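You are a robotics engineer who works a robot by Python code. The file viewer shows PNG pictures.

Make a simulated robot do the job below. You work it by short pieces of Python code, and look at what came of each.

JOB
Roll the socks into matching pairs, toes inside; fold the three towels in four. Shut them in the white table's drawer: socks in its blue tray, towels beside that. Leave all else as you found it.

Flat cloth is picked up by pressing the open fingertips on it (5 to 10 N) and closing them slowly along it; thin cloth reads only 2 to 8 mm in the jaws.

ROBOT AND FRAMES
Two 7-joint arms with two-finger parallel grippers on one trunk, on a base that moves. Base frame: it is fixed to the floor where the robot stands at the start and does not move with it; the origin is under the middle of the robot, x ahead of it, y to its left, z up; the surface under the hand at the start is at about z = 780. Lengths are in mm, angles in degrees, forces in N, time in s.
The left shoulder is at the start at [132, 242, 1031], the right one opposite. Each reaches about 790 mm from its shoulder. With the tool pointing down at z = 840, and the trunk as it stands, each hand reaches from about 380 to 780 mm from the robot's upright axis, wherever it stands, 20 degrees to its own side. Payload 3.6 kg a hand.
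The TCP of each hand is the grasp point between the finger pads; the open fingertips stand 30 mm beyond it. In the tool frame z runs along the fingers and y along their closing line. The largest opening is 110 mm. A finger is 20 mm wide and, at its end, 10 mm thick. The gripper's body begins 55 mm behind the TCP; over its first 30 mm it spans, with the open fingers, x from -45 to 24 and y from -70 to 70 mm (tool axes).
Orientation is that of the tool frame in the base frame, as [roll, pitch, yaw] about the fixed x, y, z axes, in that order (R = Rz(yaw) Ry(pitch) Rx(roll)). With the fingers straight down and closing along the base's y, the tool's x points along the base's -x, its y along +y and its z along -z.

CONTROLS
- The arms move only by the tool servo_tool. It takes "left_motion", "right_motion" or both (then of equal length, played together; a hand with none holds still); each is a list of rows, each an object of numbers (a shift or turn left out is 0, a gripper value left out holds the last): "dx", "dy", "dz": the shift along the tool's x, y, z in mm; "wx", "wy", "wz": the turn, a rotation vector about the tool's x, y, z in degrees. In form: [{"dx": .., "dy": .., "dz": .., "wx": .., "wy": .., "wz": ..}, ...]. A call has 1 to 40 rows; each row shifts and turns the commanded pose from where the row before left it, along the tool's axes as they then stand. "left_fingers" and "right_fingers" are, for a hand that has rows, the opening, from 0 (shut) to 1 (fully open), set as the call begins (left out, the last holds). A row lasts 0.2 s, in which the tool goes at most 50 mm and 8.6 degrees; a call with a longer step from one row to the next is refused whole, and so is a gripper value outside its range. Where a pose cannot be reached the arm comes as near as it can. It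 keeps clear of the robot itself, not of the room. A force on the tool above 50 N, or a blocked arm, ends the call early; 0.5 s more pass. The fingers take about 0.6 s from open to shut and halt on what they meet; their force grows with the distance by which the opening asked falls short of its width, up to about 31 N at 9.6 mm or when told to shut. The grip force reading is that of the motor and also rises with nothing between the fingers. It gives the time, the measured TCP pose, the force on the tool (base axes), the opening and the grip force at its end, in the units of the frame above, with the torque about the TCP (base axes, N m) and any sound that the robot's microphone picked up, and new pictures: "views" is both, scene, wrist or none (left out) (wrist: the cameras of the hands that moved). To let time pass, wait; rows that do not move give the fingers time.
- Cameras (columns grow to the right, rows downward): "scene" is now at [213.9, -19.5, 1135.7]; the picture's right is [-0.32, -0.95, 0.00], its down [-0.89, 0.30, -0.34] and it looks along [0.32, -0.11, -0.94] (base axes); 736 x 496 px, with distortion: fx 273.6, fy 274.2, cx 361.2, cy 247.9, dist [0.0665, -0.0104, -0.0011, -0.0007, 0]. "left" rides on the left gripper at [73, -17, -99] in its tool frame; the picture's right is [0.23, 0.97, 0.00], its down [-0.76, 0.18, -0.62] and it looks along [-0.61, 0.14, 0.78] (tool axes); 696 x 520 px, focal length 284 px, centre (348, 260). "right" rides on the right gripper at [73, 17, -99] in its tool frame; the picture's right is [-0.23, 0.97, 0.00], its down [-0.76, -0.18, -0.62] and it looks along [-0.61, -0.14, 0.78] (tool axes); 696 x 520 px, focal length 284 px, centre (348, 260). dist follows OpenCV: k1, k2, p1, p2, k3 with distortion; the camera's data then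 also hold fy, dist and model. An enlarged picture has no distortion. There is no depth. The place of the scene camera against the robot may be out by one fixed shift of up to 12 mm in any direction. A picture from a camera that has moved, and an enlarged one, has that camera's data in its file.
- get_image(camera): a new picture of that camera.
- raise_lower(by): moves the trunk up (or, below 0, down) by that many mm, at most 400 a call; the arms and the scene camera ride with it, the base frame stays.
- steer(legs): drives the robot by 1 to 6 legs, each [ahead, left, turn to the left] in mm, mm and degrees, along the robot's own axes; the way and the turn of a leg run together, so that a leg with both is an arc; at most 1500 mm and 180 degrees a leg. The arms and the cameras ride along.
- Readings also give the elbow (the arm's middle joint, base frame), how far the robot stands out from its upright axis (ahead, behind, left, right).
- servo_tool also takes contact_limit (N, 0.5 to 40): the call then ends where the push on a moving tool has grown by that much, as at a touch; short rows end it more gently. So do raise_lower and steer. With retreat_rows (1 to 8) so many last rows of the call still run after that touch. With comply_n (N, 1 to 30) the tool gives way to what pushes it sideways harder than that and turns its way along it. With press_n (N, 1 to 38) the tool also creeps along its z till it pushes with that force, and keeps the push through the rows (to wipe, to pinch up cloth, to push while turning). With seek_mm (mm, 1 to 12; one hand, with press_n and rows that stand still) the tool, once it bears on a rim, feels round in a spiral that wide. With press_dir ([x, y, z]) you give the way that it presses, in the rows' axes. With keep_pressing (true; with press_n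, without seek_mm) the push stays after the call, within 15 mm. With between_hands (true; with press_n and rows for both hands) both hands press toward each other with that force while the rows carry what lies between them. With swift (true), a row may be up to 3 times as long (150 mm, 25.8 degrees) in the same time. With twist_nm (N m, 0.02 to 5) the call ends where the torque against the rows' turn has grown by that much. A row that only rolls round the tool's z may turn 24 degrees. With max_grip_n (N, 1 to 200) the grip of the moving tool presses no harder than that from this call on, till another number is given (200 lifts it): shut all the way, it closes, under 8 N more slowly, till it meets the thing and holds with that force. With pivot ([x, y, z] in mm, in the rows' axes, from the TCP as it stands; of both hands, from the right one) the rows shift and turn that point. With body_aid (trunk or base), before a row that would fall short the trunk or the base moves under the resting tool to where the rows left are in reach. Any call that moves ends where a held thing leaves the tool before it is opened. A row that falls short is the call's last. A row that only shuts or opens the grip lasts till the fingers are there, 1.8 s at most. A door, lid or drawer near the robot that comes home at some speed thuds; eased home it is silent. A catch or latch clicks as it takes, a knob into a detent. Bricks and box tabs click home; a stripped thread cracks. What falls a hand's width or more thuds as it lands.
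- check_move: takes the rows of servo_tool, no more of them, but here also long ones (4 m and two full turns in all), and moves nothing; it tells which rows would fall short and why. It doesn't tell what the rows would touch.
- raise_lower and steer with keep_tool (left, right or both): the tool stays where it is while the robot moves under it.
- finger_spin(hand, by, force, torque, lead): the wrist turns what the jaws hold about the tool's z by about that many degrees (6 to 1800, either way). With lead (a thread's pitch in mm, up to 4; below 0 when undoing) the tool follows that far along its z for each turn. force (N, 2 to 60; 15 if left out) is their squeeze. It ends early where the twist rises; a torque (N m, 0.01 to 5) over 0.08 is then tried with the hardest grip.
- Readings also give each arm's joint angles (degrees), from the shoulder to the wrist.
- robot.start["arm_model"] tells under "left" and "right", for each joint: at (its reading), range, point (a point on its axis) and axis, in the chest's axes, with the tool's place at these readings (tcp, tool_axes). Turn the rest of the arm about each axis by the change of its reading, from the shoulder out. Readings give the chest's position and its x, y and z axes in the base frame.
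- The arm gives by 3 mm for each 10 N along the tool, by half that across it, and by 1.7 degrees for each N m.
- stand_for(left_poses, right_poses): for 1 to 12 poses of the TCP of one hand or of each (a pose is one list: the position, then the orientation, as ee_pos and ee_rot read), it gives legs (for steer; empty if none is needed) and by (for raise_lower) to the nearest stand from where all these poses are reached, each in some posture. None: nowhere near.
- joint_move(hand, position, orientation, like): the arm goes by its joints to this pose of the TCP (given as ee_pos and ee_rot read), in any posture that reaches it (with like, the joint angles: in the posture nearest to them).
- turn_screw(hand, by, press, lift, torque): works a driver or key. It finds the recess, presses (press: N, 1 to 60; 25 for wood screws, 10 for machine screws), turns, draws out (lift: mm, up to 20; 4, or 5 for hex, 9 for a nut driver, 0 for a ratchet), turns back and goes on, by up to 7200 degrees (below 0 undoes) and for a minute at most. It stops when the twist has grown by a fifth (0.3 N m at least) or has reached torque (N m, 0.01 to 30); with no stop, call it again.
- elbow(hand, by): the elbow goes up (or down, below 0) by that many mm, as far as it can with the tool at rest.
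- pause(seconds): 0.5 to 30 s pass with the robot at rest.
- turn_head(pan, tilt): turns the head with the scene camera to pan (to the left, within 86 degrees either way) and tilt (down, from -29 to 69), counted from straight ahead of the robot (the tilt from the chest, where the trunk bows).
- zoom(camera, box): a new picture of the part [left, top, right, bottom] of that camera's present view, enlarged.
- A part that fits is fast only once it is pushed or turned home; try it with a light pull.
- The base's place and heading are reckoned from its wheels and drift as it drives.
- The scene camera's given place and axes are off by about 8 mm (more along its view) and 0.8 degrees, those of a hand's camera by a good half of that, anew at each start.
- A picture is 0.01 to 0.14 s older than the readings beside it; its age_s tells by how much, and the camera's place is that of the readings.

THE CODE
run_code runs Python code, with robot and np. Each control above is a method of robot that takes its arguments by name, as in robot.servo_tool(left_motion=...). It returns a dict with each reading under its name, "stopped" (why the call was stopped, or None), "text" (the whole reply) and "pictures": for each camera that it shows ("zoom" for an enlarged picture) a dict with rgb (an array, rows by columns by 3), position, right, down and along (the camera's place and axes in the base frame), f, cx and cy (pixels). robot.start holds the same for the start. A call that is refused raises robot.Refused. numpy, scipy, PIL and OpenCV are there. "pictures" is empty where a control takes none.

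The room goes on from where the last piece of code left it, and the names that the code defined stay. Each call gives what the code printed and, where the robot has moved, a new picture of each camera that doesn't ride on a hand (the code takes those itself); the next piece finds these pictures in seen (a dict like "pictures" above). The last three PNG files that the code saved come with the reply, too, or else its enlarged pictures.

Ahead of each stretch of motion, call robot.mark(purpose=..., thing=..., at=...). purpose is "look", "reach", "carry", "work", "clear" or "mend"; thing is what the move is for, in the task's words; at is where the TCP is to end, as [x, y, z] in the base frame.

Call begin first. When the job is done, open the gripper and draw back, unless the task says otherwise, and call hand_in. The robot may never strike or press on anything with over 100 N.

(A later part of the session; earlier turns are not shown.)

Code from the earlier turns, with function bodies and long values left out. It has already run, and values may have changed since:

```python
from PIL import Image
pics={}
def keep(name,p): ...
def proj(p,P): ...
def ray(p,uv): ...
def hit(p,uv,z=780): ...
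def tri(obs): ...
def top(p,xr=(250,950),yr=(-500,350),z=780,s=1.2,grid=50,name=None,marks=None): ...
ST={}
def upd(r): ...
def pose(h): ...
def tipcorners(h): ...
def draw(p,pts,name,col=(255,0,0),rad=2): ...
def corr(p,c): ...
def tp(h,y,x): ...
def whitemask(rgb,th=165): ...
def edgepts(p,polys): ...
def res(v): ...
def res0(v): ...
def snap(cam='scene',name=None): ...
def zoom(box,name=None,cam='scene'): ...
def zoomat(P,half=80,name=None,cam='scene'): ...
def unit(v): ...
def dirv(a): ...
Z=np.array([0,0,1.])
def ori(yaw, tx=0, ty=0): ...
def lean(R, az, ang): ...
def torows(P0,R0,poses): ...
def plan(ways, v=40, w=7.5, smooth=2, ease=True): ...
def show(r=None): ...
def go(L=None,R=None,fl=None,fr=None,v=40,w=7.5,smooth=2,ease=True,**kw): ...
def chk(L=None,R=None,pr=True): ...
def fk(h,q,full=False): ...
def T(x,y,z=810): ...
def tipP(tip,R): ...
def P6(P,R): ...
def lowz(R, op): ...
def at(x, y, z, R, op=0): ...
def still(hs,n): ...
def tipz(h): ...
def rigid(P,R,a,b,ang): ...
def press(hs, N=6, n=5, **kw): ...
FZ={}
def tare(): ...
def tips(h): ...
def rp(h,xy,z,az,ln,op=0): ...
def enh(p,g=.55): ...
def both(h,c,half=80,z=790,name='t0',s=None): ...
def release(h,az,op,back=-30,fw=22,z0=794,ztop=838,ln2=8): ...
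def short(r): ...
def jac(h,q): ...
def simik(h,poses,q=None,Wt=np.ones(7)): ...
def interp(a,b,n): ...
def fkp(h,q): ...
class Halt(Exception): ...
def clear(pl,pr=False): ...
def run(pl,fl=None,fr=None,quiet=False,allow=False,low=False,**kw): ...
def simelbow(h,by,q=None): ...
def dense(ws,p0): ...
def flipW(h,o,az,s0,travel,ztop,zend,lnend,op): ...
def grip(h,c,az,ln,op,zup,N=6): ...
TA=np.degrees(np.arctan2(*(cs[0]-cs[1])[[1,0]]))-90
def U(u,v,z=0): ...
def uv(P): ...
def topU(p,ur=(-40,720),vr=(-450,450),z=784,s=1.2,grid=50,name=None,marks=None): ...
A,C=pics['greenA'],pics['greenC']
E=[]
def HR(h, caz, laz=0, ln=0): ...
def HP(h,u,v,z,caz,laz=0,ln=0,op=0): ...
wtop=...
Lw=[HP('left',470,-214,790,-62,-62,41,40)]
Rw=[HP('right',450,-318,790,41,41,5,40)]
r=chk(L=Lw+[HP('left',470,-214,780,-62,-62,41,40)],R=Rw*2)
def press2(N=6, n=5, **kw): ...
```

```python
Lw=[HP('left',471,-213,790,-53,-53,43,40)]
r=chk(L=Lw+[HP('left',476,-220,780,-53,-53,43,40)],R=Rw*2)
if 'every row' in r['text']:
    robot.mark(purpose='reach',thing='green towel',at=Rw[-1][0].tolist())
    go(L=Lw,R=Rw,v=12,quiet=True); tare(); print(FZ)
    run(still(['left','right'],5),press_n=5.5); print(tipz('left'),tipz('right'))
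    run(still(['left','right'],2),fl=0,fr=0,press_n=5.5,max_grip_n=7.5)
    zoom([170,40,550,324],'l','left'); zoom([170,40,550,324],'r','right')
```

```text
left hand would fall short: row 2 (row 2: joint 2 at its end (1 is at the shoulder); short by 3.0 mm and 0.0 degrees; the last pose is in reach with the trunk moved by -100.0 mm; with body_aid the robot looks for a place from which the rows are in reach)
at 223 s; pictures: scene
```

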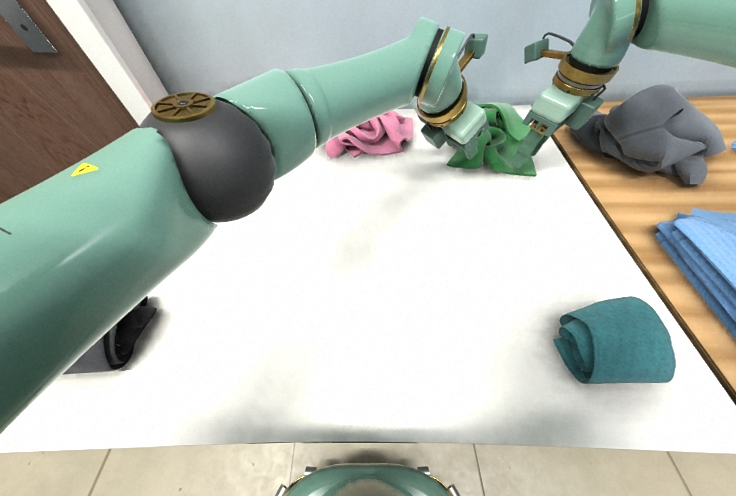

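```python
Lw=[HP('left',469,-210,789,-53,-53,43,40)]
r=chk(L=Lw+[HP('left',472,-214,783,-53,-53,43,40)],R=Rw*2)
if 'every row' in r['text']:
    robot.mark(purpose='reach',thing='green towel',at=Rw[-1][0].tolist())
    go(L=Lw,R=Rw,v=12,quiet=True); tare(); print(FZ)
    run(still(['left','right'],5),press_n=5.5); print(tipz('left'),tipz('right'))
    run(still(['left','right'],2),fl=0,fr=0,press_n=5.5,max_grip_n=7.5)
    zoom([170,40,550,324],'l','left'); zoom([170,40,550,324],'r','right')
```

```text
every row is in reach
{'left': array([-1.2,  0.2, -4.2]), 'right': array([0.6, 1. , 1.5])}
  L [ 749.8 -350.3  813.4] err [ 2.7 -5.5 -3.7] 0.2 F [-1.3, 2.0, 4.3] open 39.7 g 0.0 q [99, -21, -88, 25, -104, 48, -23] elb 985.2
  R [ 716.8 -468.   817.4] err [-0.6  0.7 -3.6] 0.1 F [0.8, 1.1, 2.0] open 40.3 g 0.1 q [111, 36, -102, 58, -109, 93, -47] elb 1038.0
784.6854701180707 786.5522020004535
  L [ 749.9 -352.8  813.2] err [ 0.1 -2.5 -0.2] 0.3 F [-1.5, 2.2, 6.4] open 6.9 g 6.7 q [99, -23, -87, 22, -103, 48, -25] elb 985.0
  R [ 717.  -467.4  816.5] err [ 0.2  0.6 -0.9] 0.2 F [0.8, 0.2, 5.6] open 0.0 g 24.0 q [111, 36, -102, 58, -109, 93, -47] elb 1037.9
at 229 s; pictures: scene, l.png, r.png
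```

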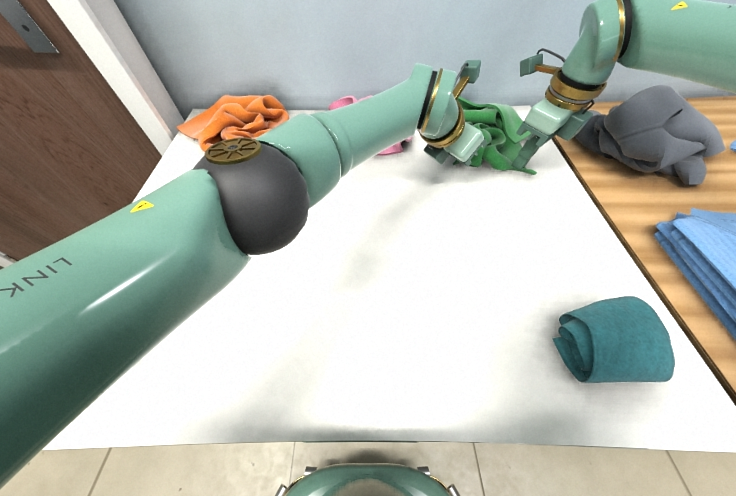

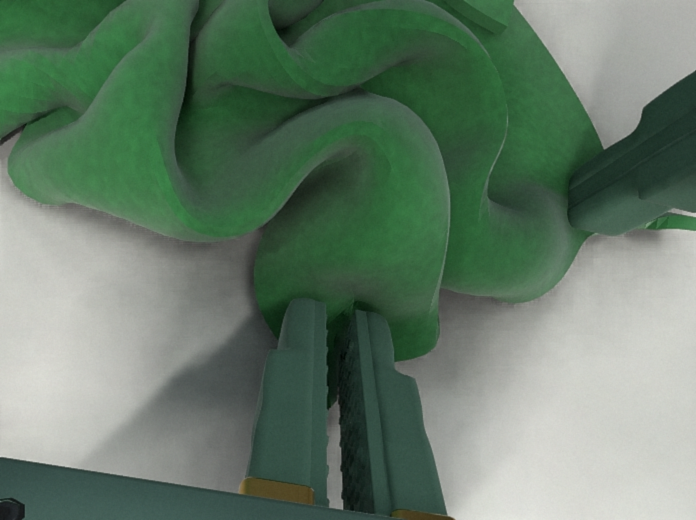

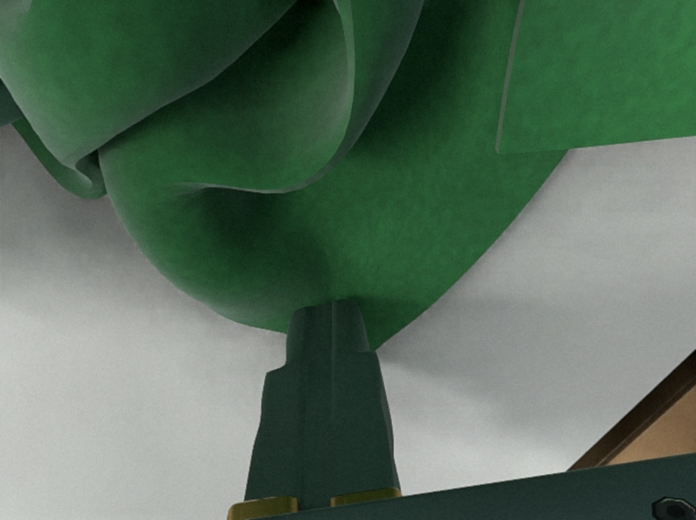

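```python
robot.mark(purpose='mend',thing='green towel',at=pose('right')[0].tolist())
P,R=pose('right')
run({'right':[(P+5*Z,R)]*2},fr=40,quiet=True); tare()
go(R=[HP('right',450,-318,787,41,41,5,40)],quiet=True)
press(['right'],8,n=6); print(tipz('right'))
press(['right'],8,n=2,fr=0,max_grip_n=7.5)
zoom([170,40,550,324],'r','right')
```

```text
R [ 717.5 -468.5  815.7] err [-0.2  0.  -2.2] 0.3 F [0.0, 0.3, 9.0] open 40.0 g 0.0 q [111, 35, -102, 57, -108, 93, -48] elb 1036.8
784.813035699037
  R [ 718.3 -467.5  816. ] err [0.8 1.  0.3] 0.3 F [0.3, 0.4, 9.6] open 0.0 g 2.9 q [111, 35, -102, 57, -109, 93, -48] elb 1036.8
at 235 s; pictures: scene, r.png
```

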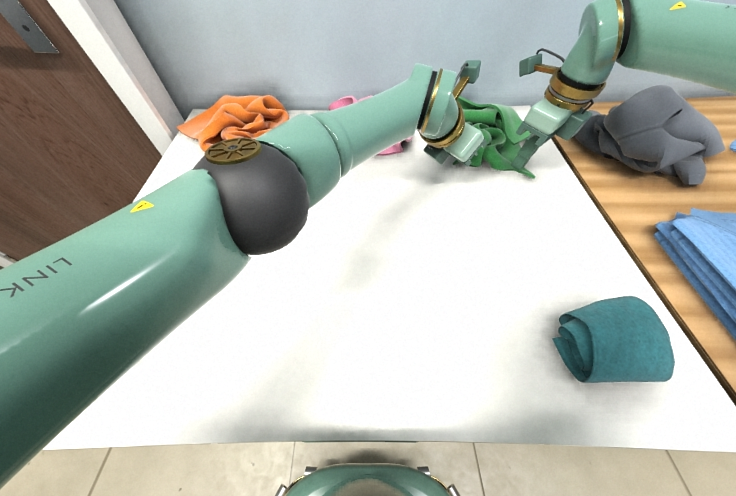

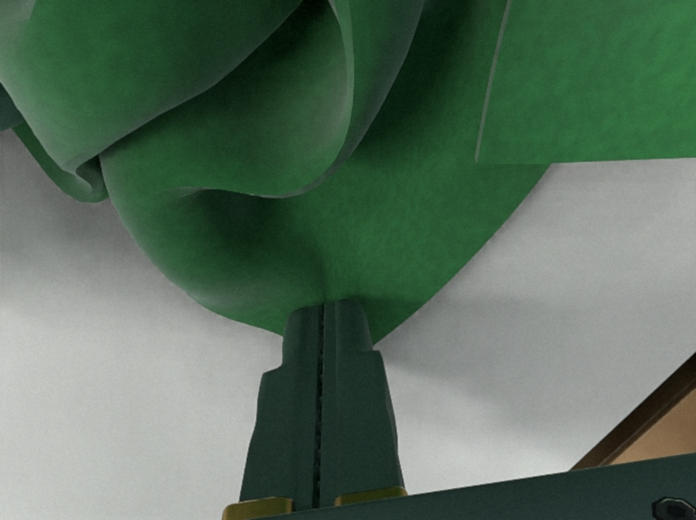

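```python
print(uv(hit(pics['r'],[(550,165),(470,258),(385,335),(215,315),(280,335)],785)).round(0), uv(tips('right')))
e=uv(hit(pics['r'],[(470,258),(385,335)],785)); ve=np.interp(448,e[::-1,0],e[::-1,1]); print(ve)
Rw=[HP('right',449,-319,797,25,70,3,44),HP('right',448,ve+18,796,-6,84,5,44),HP('right',448,ve+18,783,-6,84,5,44)]
robot.mark(purpose='mend',thing='green towel',at=Rw[-1][0].tolist())
go(R=Rw,fr=44,v=12,w=8,smooth=1,quiet=True); 
press(['right'],7,n=5); print(tipz('right')); zoom([170,40,550,324],'z0','right')
press(['right'],7,n=2,fr=0,max_grip_n=7.5)
zoom([170,40,550,324],'r','right')
```

```text
[[ 515. -341.  785.]
 [ 488. -337.  785.]
 [ 457. -329.  785.]
 [ 440. -283.  785.]
 [ 443. -302.  785.]] [ 450.499508   -317.14696214  786.12351355]
-329.1895848408974
  R [ 718.8 -462.4  817.7] err [-0.1  0.   0.5] 0.3 F [0.6, 0.9, 7.5] open 43.5 g 0.0 q [110, 32, -100, 51, -109, 99, -6] elb 1032.9
784.9950521864305
  R [ 718.3 -463.4  815.3] err [-0.5 -1.  -2.4] 0.4 F [-0.5, 0.2, 9.4] open 0.0 g 2.4 q [110, 33, -99, 51, -109, 99, -6] elb 1031.0
at 243 s; pictures: scene, z0.png, r.png
```

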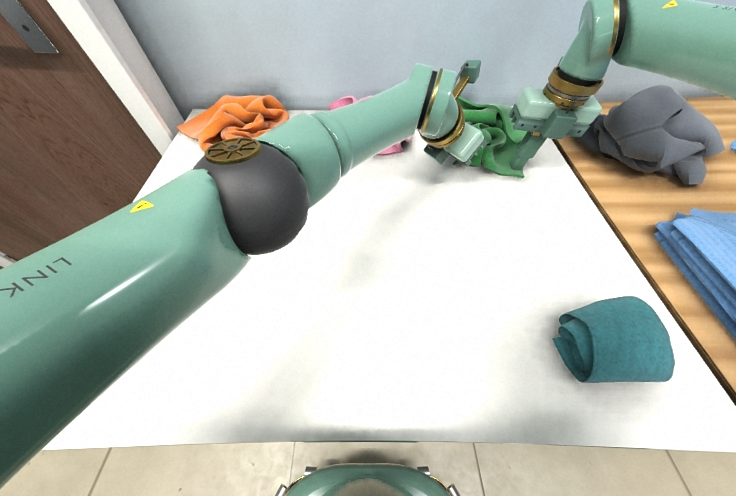

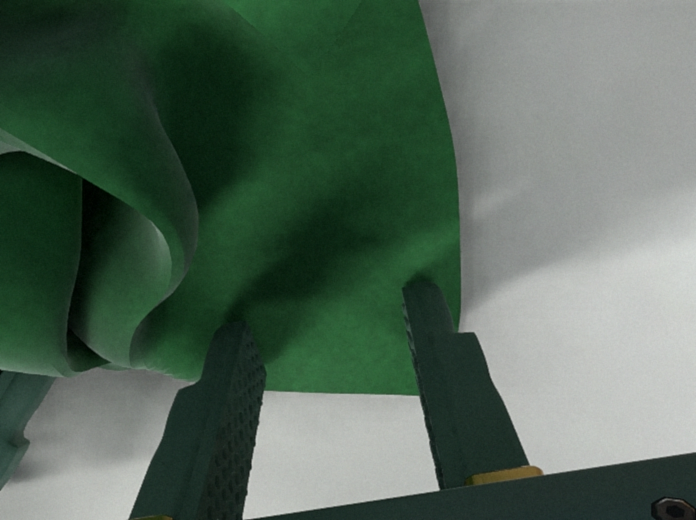

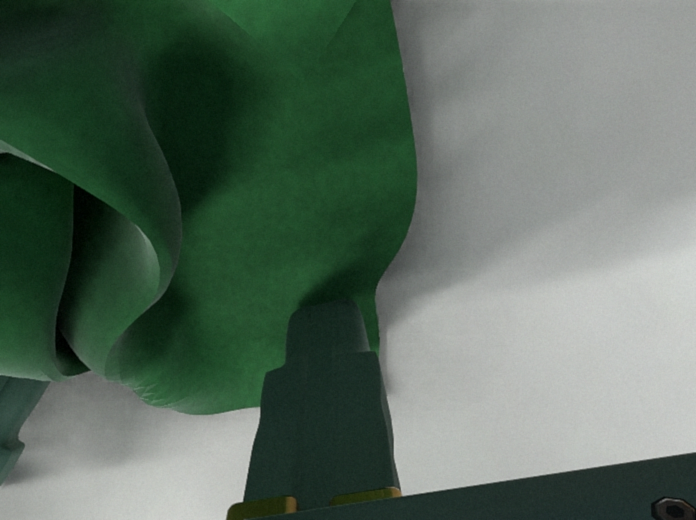

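```python
P,R=pose('right')
robot.mark(purpose='mend',thing='green towel',at=(P+25*Z).tolist())
go(R=[(P+14*Z,R)],quiet=True)
go(R=[HP('right',448,-306,806,-6,84,4,46)],fr=46,v=5,quiet=True)
Image.fromarray(wtop('right',(450,-305),z=786)).save('t0.png'); zoom([170,40,550,324],'r','right')
```

```text
at 245 s; pictures: scene, t0.png, r.png
```

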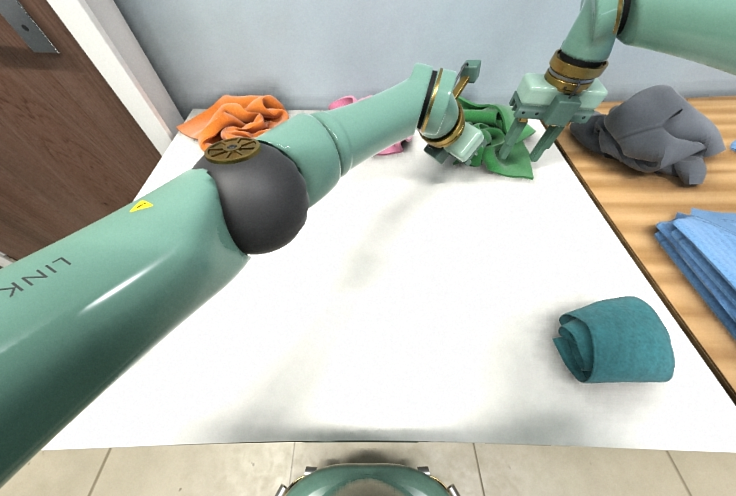

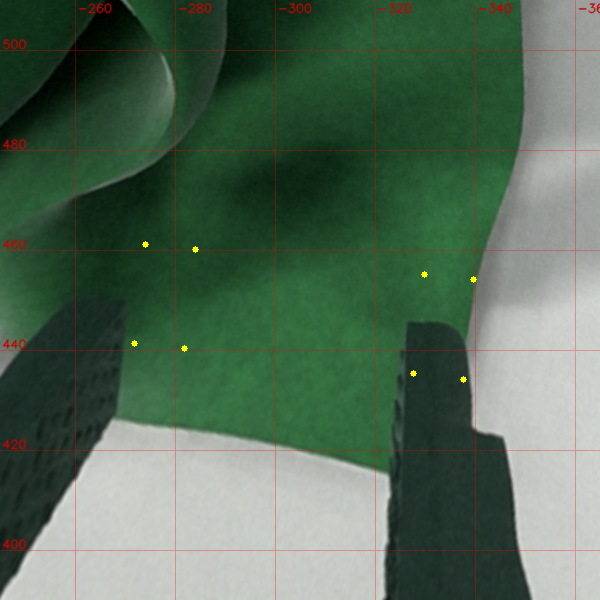

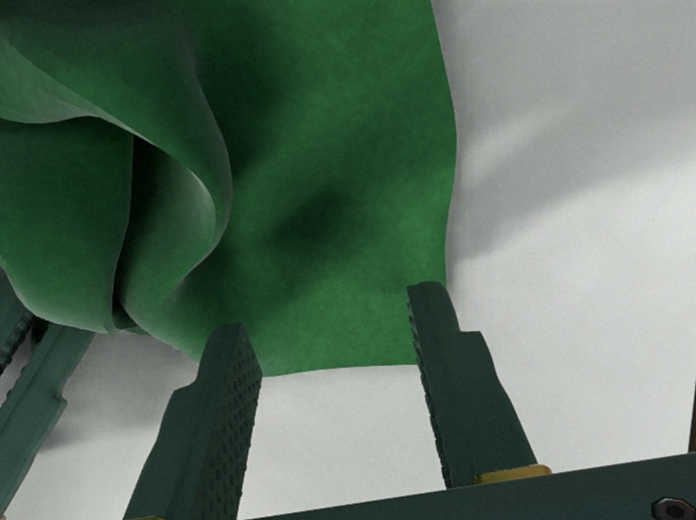

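```python
tare()
Rw=[HP('right',434,-320,798,-10,80,4,46),HP('right',434,-320,783,-10,80,4,46)]
robot.mark(purpose='mend',thing='green towel',at=Rw[-1][0].tolist())
go(R=Rw,v=12,smooth=1,quiet=True)
press(['right'],7,n=5); print(tipz('right'),ST['right_wrist_torque']); zoom([170,40,550,324],'z0','right')
press(['right'],7,n=2,fr=0,max_grip_n=7.5)
zoom([170,40,550,324],'r','right')
```

```text
R [ 703.6 -467.8  814. ] err [ 0.   0.2 -1.6] 0.2 F [0.0, 0.9, 9.8] open 46.2 g 0.2 q [110, 37, -100, 59, -111, 98, 2] elb 1033.0
781.7662470162225 [-0.31, 0.08, 0.01]
  R [ 703.7 -467.1  813.5] err [ 0.1  0.7 -0.5] 0.4 F [0.2, 1.2, 7.8] open 25.9 g 0.2 q [110, 37, -99, 59, -111, 97, 2] elb 1031.9
at 249 s; pictures: scene, z0.png, r.png
```

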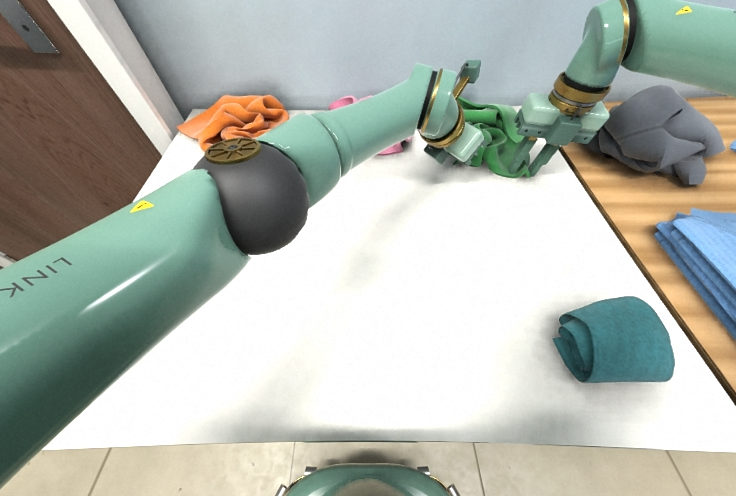

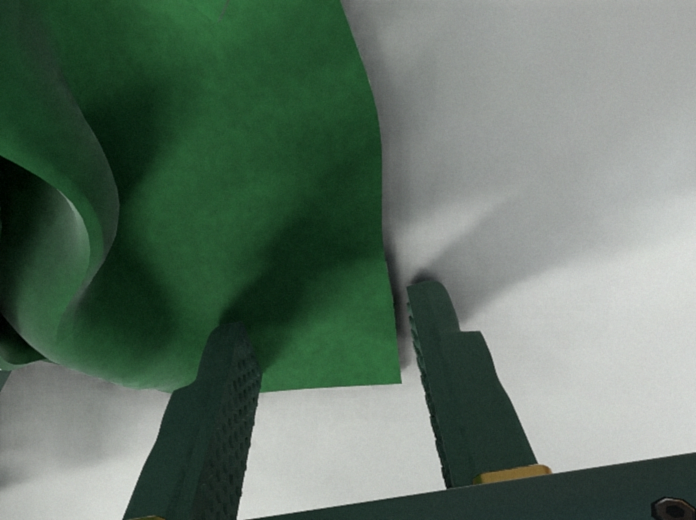

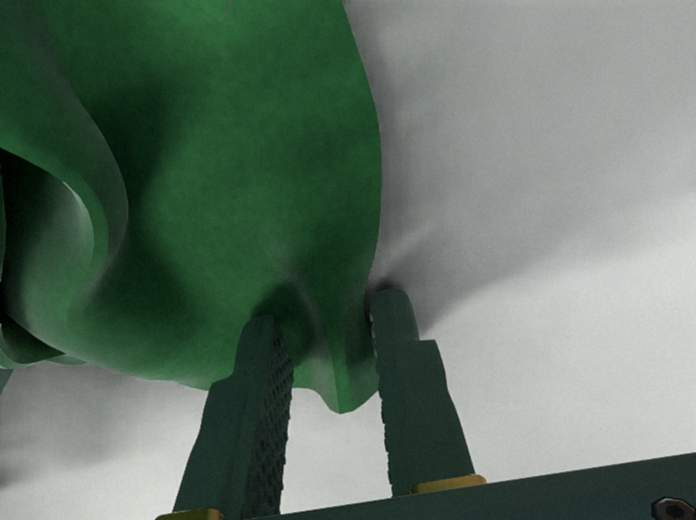

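```python
robot.mark(purpose='reach',thing='green towel',at=pose('right')[0].tolist())
press(['right'],5,n=3,fr=0,max_grip_n=25)
zoom([170,40,550,324],'r','right')
```

```text
R [ 703.5 -467.7  814.2] err [-0.2 -0.6  0.7] 0.2 F [0.5, 0.3, 7.5] open 5.9 g 19.7 q [110, 37, -99, 59, -111, 98, 1] elb 1033.1
at 250 s; pictures: scene, r.png
```

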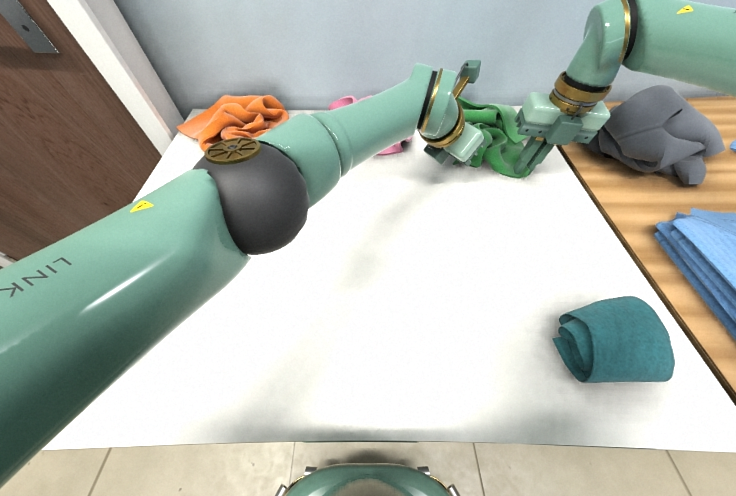

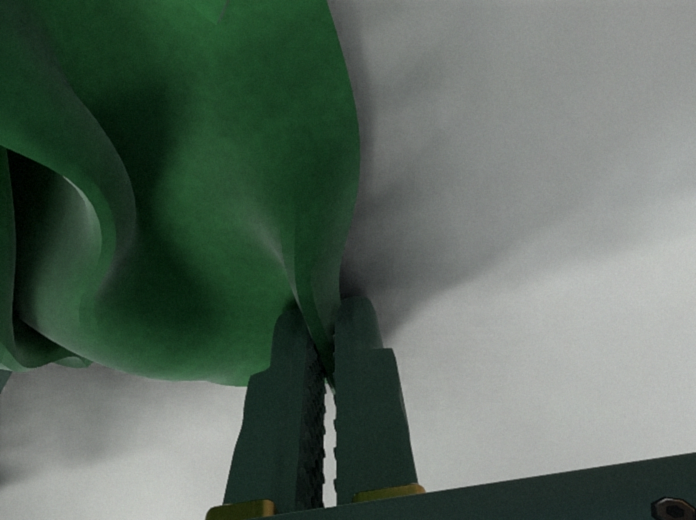

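```python
def TP(u,v,z,caz,laz=0,ln=0):
    R=HR(None,caz,laz,ln); return (tipP(U(u,v,z),R),R)
Lw=[TP(445,-185,860,-50,-50,43),TP(390,-140,1000,-42,-35,42),TP(300,0,1120,-33,-15,42),TP(270,85,1150,-30,-8,42)]
Rw=[TP(425,-325,860,-8,0,8),TP(390,-310,1000,-4,0,25),TP(300,-190,1120,0,0,38),TP(270,-115,1150,0,0,42)]
r=chk(L=Lw,R=Rw); clear(plan({'left':Lw,'right':Rw}),True)
if 'every row' in r['text']:
    robot.mark(purpose='carry',thing='green towel',at=Rw[-1][0].tolist())
    go(L=Lw,R=Rw,v=[20,30,32,28],max_grip_n=25)
    snap('left','l'); snap('right','r')
```

```text
every row is in reach
  sim left elbow min 994 wrist min 967 err 0.0 q [162, 33, -95, 110, -110, 100, 17]
  sim right elbow min 1043 wrist min 1021 err 0.0 q [154, 32, -85, 110, -124, 118, 39]
  L [ 589.7  -36.2 1170.1] err [ 1.3 -2.1 -2.2] 0.3 F [-1.1, -0.4, -4.6] open 4.0 g 30.9 q [156, 33, -88, 110, -116, 107, 15] elb 1236.1
  R [ 555.  -232.7 1169.2] err [-0.4  1.5 -3.1] 0.3 F [1.2, 1.3, 1.2] open 4.5 g 27.2 q [154, 31, -84, 110, -124, 118, 39] elb 1233.1
at 255 s; pictures: scene, l.png, r.png
```

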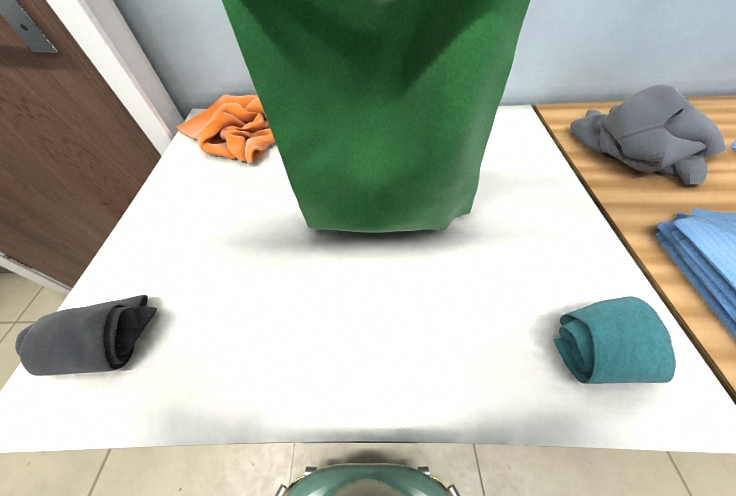

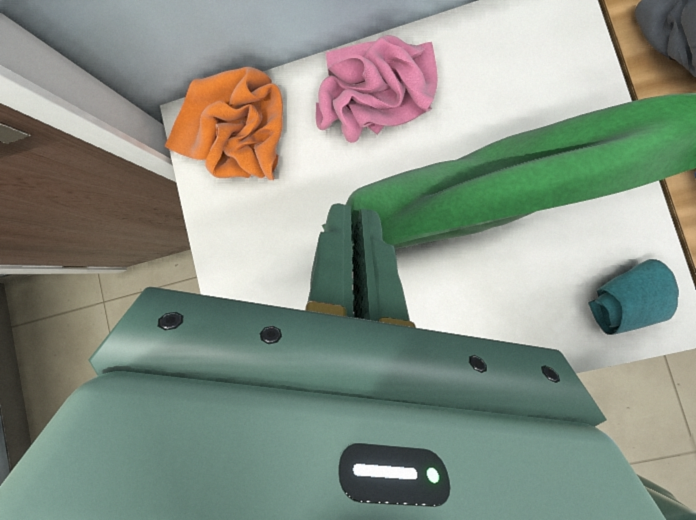

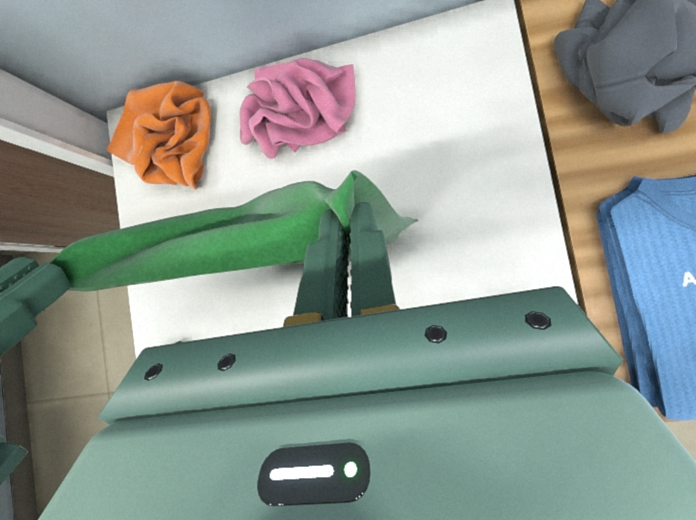

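```python
pics['orangeD']=zoom([155,55,300,190],'z1','left'); pics['pinkD']=zoom([305,25,450,150],'z2','left')
pics['orangeE']=zoom([95,70,225,195],None,'right'); pics['pinkE']=zoom([230,48,365,165],None,'right')
zz=zoom([280,150,450,277],'z3','right')
print(uv(hit(pics['r'],[(418,220)],785)).round(0), uv(hit(snap(),[(307,228),(447,229),(471,213),(380,232)],790)).round(0))
```

```text
[ 322. -190.  785.] [[ 292.   88.  790.]
 [ 287. -147.  790.]
 [ 322. -193.  790.]
 [ 282.  -35.  790.]]
at 256 s; pictures: z1.png, z2.png, z3.png
```

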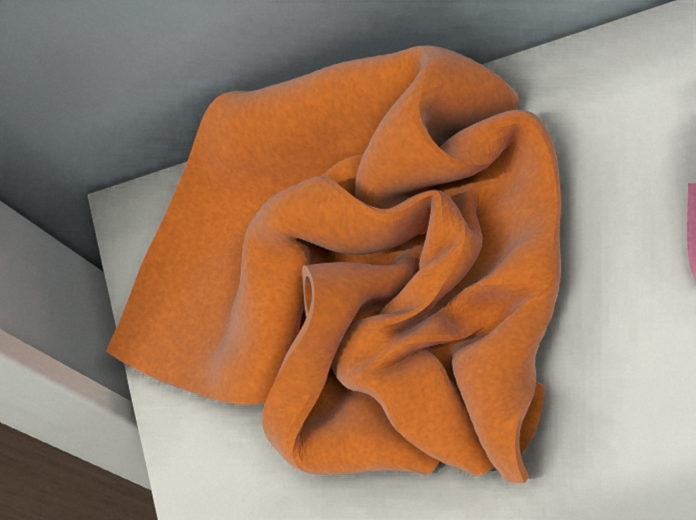

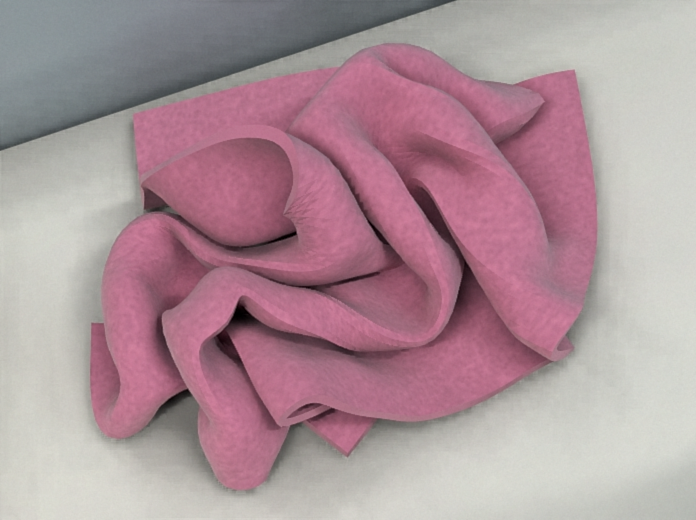

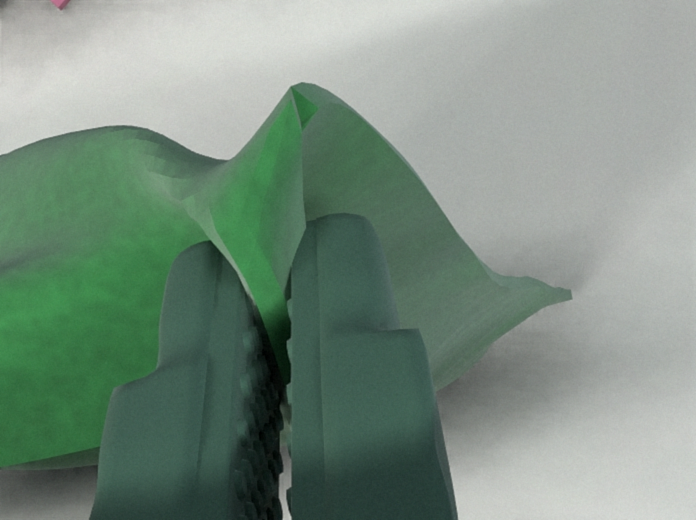

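```python
print('pink',uv(hit(pics['pinkD'],[(135,113),(577,70),(349,456),(92,323)],786)).round(0))
print('orange',uv(hit(pics['orangeD'],[(108,350),(541,384),(525,482),(305,268)],786)).round(0))
Lw=[TP(255,98,1215,-30,-6,46),TP(195,104,1215,-30,-6,42)]
Rw=[TP(255,-112,1215,0,0,46),TP(195,-111,1215,0,0,42)]
r=chk(L=Lw,R=Rw)
if 'every row' in r['text']:
    robot.mark(purpose='carry',thing='green towel',at=Rw[-1][0].tolist())
    go(L=Lw,R=Rw,v=[22,16])
    snap('left','l'); snap('right','r')
```

```text
pink [[ 669.   63.  786.]
 [ 623. -128.  786.]
 [ 485.   11.  786.]
 [ 579.  106.  786.]]
orange [[588. 416. 786.]
 [504. 201. 786.]
 [459. 220. 786.]
 [598. 304. 786.]]
every row is in reach
  L [ 516.8   -5.5 1238.3] err [-0.5 -1.6  1. ] 0.3 F [-2.6, -7.6, -4.8] open 4.0 g 30.6 q [160, 33, -74, 108, -121, 131, 3] elb 1253.2
  R [ 481.  -217.4 1237.2] err [-1.1  0.7 -0.1] 0.5 F [2.4, 8.8, 1.3] open 4.5 g 27.2 q [162, 29, -76, 106, -124, 134, 31] elb 1266.0
at 259 s; pictures: scene, l.png, r.png
```

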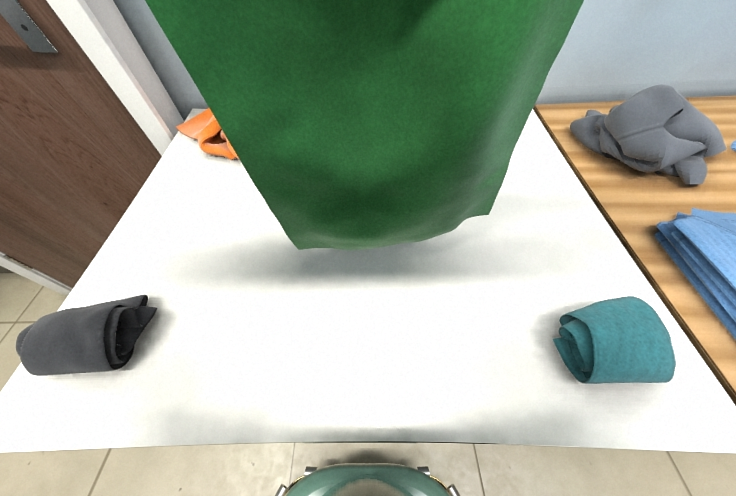

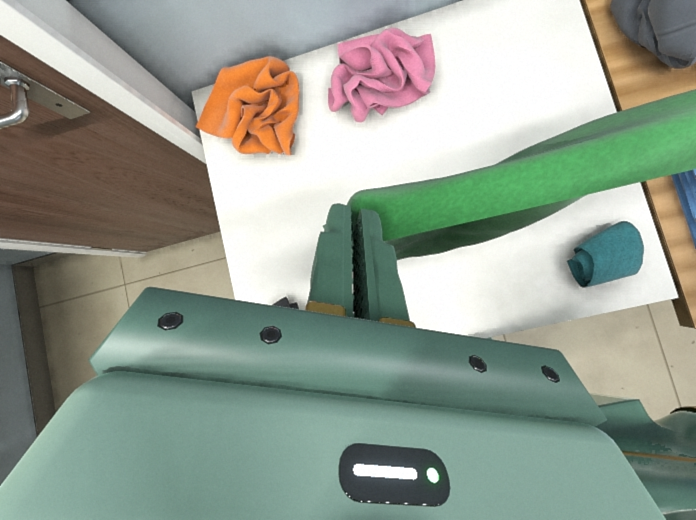

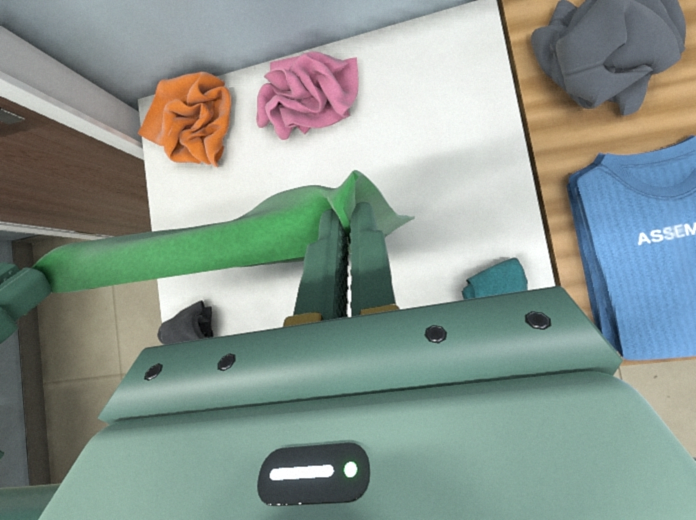

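```python
S=snap(); X,e=tri([(S,(489,214)),(pics['r'],(414,218))]); print(uv(X).round(0),e)
print(uv(hit(S,[(298,249),(375,248),(450,232)],X[2])).round(0), uv(tips('left')),uv(tips('right')))
zoom([270,170,510,332],'z1')
```

```text
[ 254. -178.  864.] [array([-1.1, -0.5]), array([0.8, 0.4])]
[[ 197.   76.  864.]
 [ 198.  -22.  864.]
 [ 223. -121.  864.]] [ 194.87907068  102.2585821  1216.09950892] [ 194.00179078 -110.31498978 1215.04664346]
at 262 s; pictures: z1.png
```

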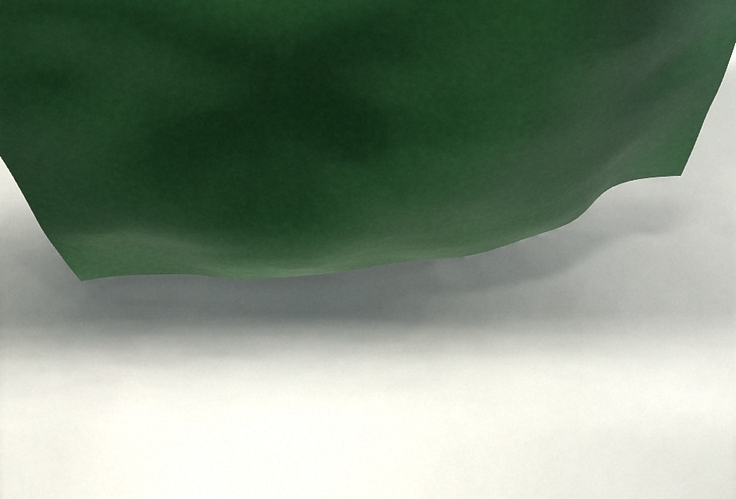

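```python
show()
vl,vr=-118,-321
def pair(u,z,lnL,lnR,du=0,dz=15,vl=vl,vr=vr): return TP(u+du,vl,z+dz,-30,-30,lnL),TP(u,vr,z,0,0,lnR)
seq=[pair(170,1200,42,40),pair(175,1160,42,38),pair(260,1105,36,25),pair(400,970,32,8),pair(300,880,28,8),pair(215,792,26,5,du=-15,dz=0)]
Lw=[s[0] for s in seq]; Rw=[s[1] for s in seq]
r=chk(L=Lw,R=Rw); clear(plan({'left':Lw,'right':Rw}),True)
```

```text
L [516.8, -5.5, 1238.3] [-159.9, -38.0, -46.2] F [-2.6, -7.6, -4.8] open 4.0 g 30.6 q [160, 33, -74, 108, -121, 131, 3]
R [481.0, -217.4, 1237.2] [-179.7, -42.4, -9.3] F [2.4, 8.8, 1.3] open 4.5 g 27.2 q [162, 29, -76, 106, -124, 134, 31]
every row is in reach
  sim left elbow min 1008 wrist min 990 err 0.0 q [105, 1, -95, 113, -152, 101, 53]
  sim right elbow min 1035 wrist min 1011 err 0.0 q [113, 73, -99, 128, -126, 99, 25]
at 264 s; pictures: scene
```

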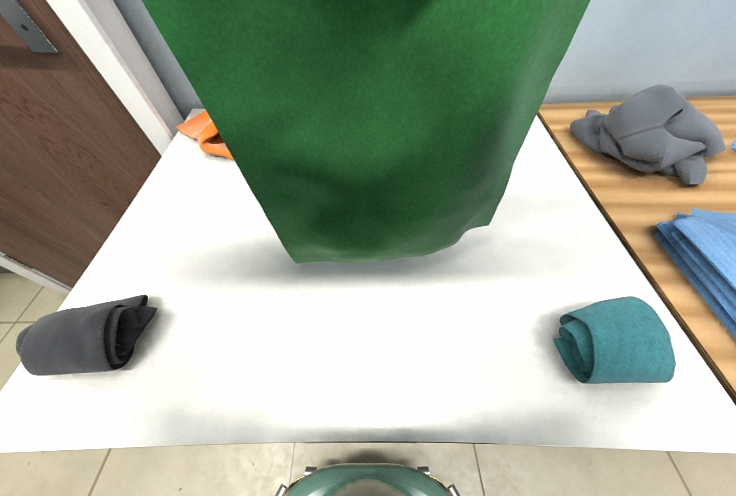

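```python
seq=[pair(205,1205,42,40,vl=-10,vr=-213),pair(205,1185,40,36)]
robot.mark(purpose='carry',thing='green towel',at=seq[-1][1][0].tolist())
go(L=[s[0] for s in seq],R=[s[1] for s in seq],v=22)
snap('left','l'); snap('right','r'); zoomat(U(210,-240,820),230,'z1')
```

```text
L [ 496.  -216.9 1220.8] err [ 0.3  0.8 -2.2] 0.9 F [-1.6, -0.3, -4.8] open 3.8 g 30.7 q [151, 2, -68, 86, -123, 116, 24] elb 1249.1
  R [ 460.  -428.4 1210.1] err [-0.4 -1.1  0.8] 0.6 F [1.2, 2.1, 1.5] open 4.5 g 26.9 q [162, 62, -81, 110, -129, 143, -4] elb 1170.1
at 267 s; pictures: scene, l.png, r.png, z1.png
```

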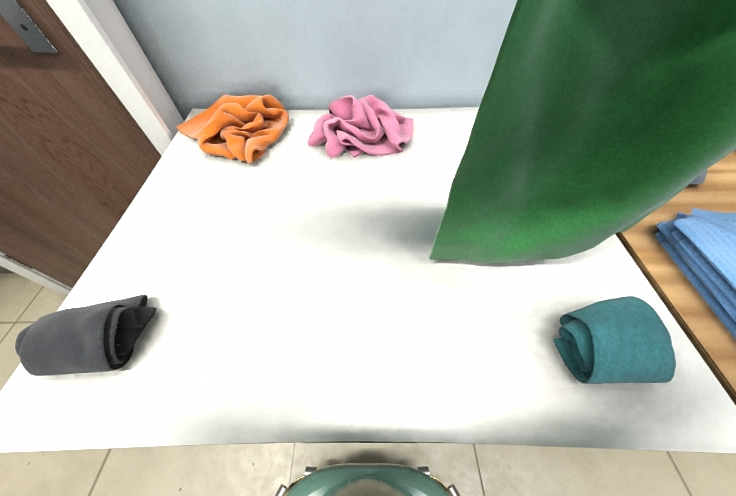

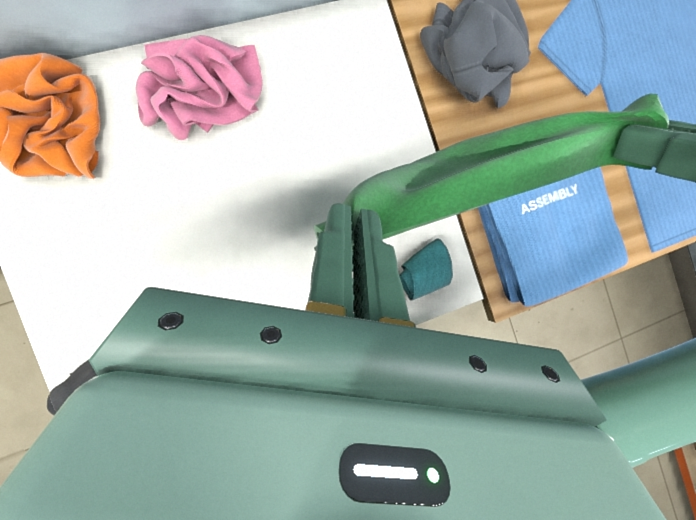

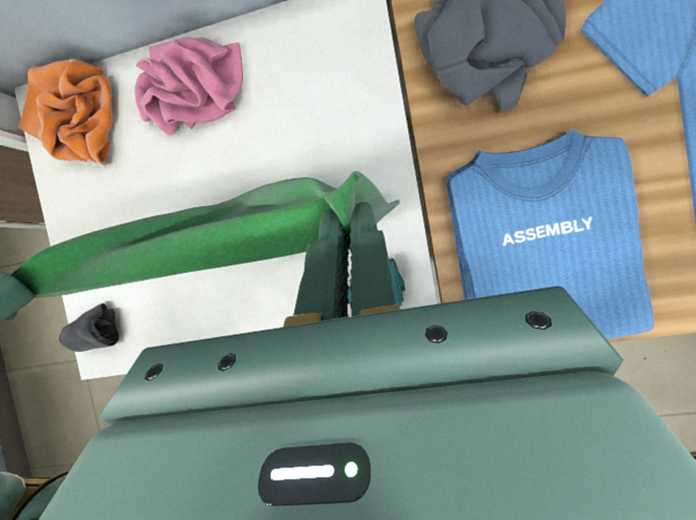

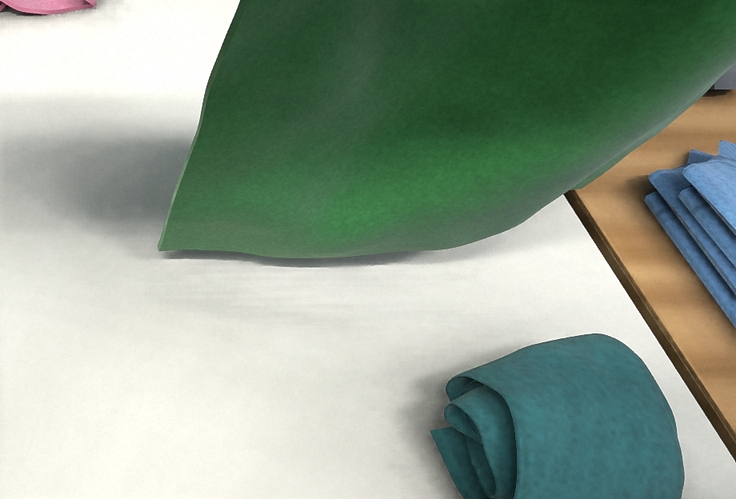

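```python
seq=[pair(188,1168,40,36),pair(215,1142,39,32),pair(310,1080,35,20)]
robot.mark(purpose='work',thing='green towel',at=seq[-1][1][0].tolist())
go(L=[s[0] for s in seq],R=[s[1] for s in seq],v=[14,26,32])
snap('right','r'); zoomat(U(250,-240,800),230,'z1')
```

```text
L [ 600.6 -236.4 1118.6] err [-0.3 -0.4 -1. ] 0.4 F [-1.2, 0.4, -4.6] open 3.8 g 31.1 q [135, 2, -75, 82, -127, 106, 20] elb 1175.1
  R [ 572.  -445.6 1107.8] err [ 0.8 -0.1 -0.4] 0.4 F [0.6, 1.5, 1.6] open 4.5 g 27.2 q [142, 56, -86, 98, -128, 130, -3] elb 1142.0
at 270 s; pictures: scene, r.png, z1.png
```

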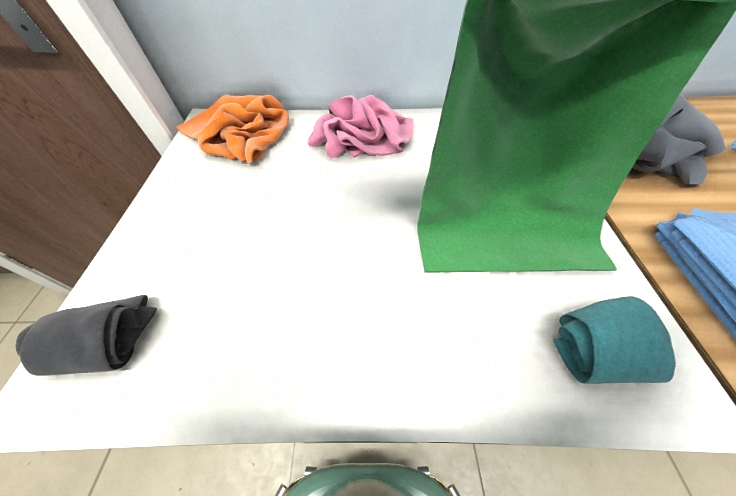

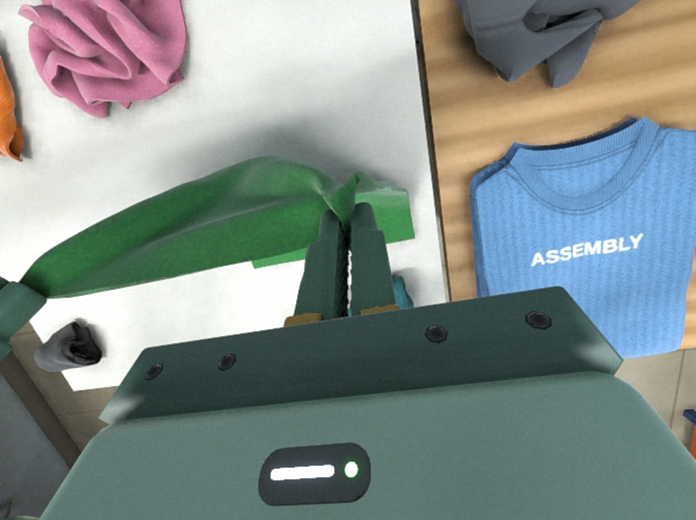

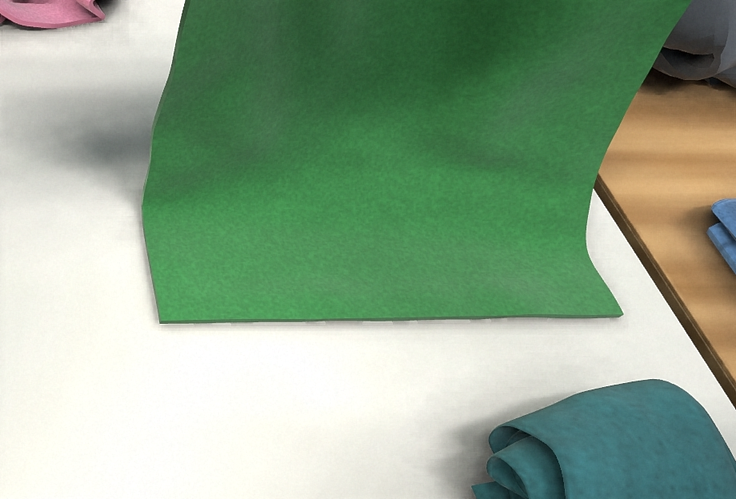

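```python
F=uv(hit(pics['z1'],[(160,321),(622,315),(143,210),(586,250)],786)); print(F.round(1))
seq=[pair(405,985,32,8)]
robot.mark(purpose='work',thing='green towel',at=seq[-1][1][0].tolist())
go(L=[s[0] for s in seq],R=[s[1] for s in seq],v=26)
snap('left','l'); snap('right','r'); zoomat(U(310,-240,860),300,'z1')
```

```text
[[ 208.6 -100.2  786. ]
 [ 211.3 -375.5  786. ]
 [ 294.   -99.9  786. ]
 [ 259.1 -376.9  786. ]]
  L [ 694.8 -252.9 1024.9] err [-0.9 -0.7 -0.5] 0.5 F [-1.2, 0.5, -4.8] open 3.8 g 30.6 q [123, -1, -80, 68, -129, 94, 12] elb 1113.0
  R [ 670.9 -462.  1014.9] err [-0.1 -0.1  0.2] 0.3 F [0.5, 1.3, 1.3] open 4.5 g 26.8 q [129, 42, -92, 72, -126, 123, -13] elb 1117.7
at 273 s; pictures: scene, l.png, r.png, z1.png
```

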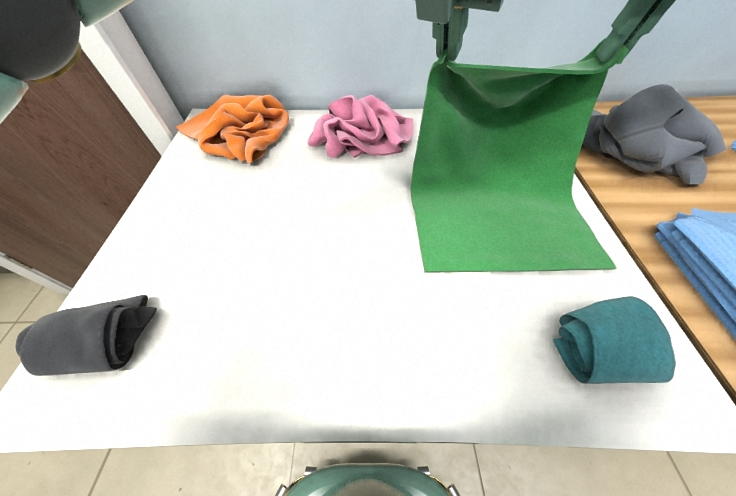

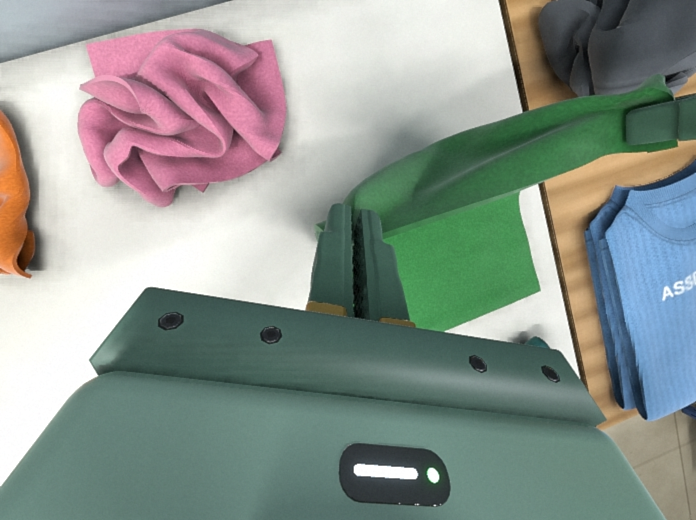

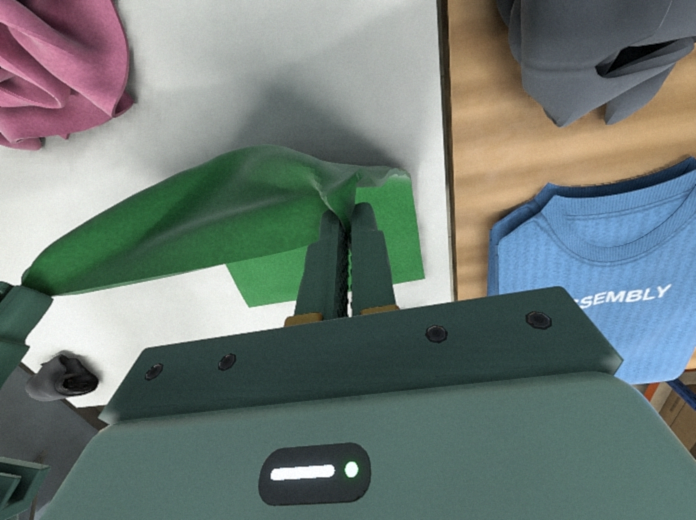

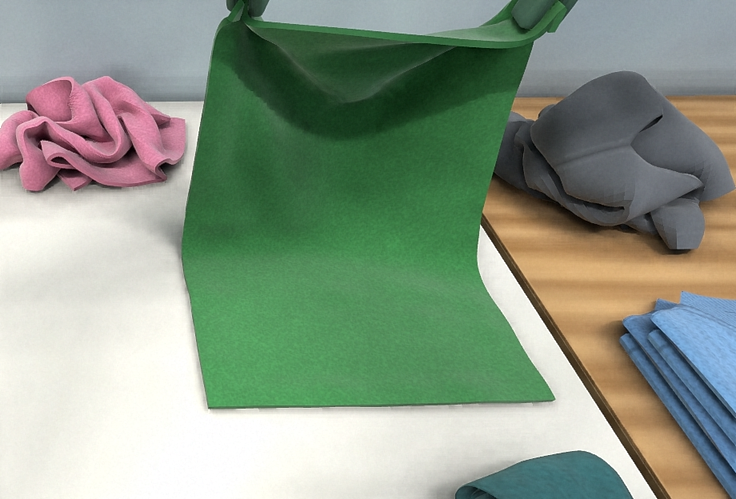

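```python
seq=[pair(320,900,28,8,dz=6,vl=-128,vr=-331),pair(250,828,26,5,du=-2,dz=3,vl=-134,vr=-337),pair(233,803,26,5,du=-3,dz=3,vl=-134,vr=-337)]
r=chk(L=[s[0] for s in seq],R=[s[1] for s in seq])
robot.mark(purpose='work',thing='green towel',at=seq[-1][1][0].tolist())
go(L=[s[0] for s in seq],R=[s[1] for s in seq],v=[26,24,12])
zoom([130,20,590,364],'l','left'); zoom([130,20,590,364],'r','right'); zoomat(U(290,-240,790),240,'z1')
```

```text
every row is in reach
  L [ 522.4 -241.8  834.1] err [-0.1 -0.4  1.1] 0.3 F [-1.5, 0.7, -4.7] open 3.8 g 31.2 q [106, -1, -93, 105, -148, 98, 48] elb 1017.9
  R [ 499.8 -449.2  834.4] err [-0.4  0.9  1.5] 0.2 F [0.5, 0.9, 1.4] open 4.5 g 26.8 q [106, 73, -88, 123, -128, 105, 18] elb 1026.1
at 276 s; pictures: scene, l.png, r.png, z1.png
```

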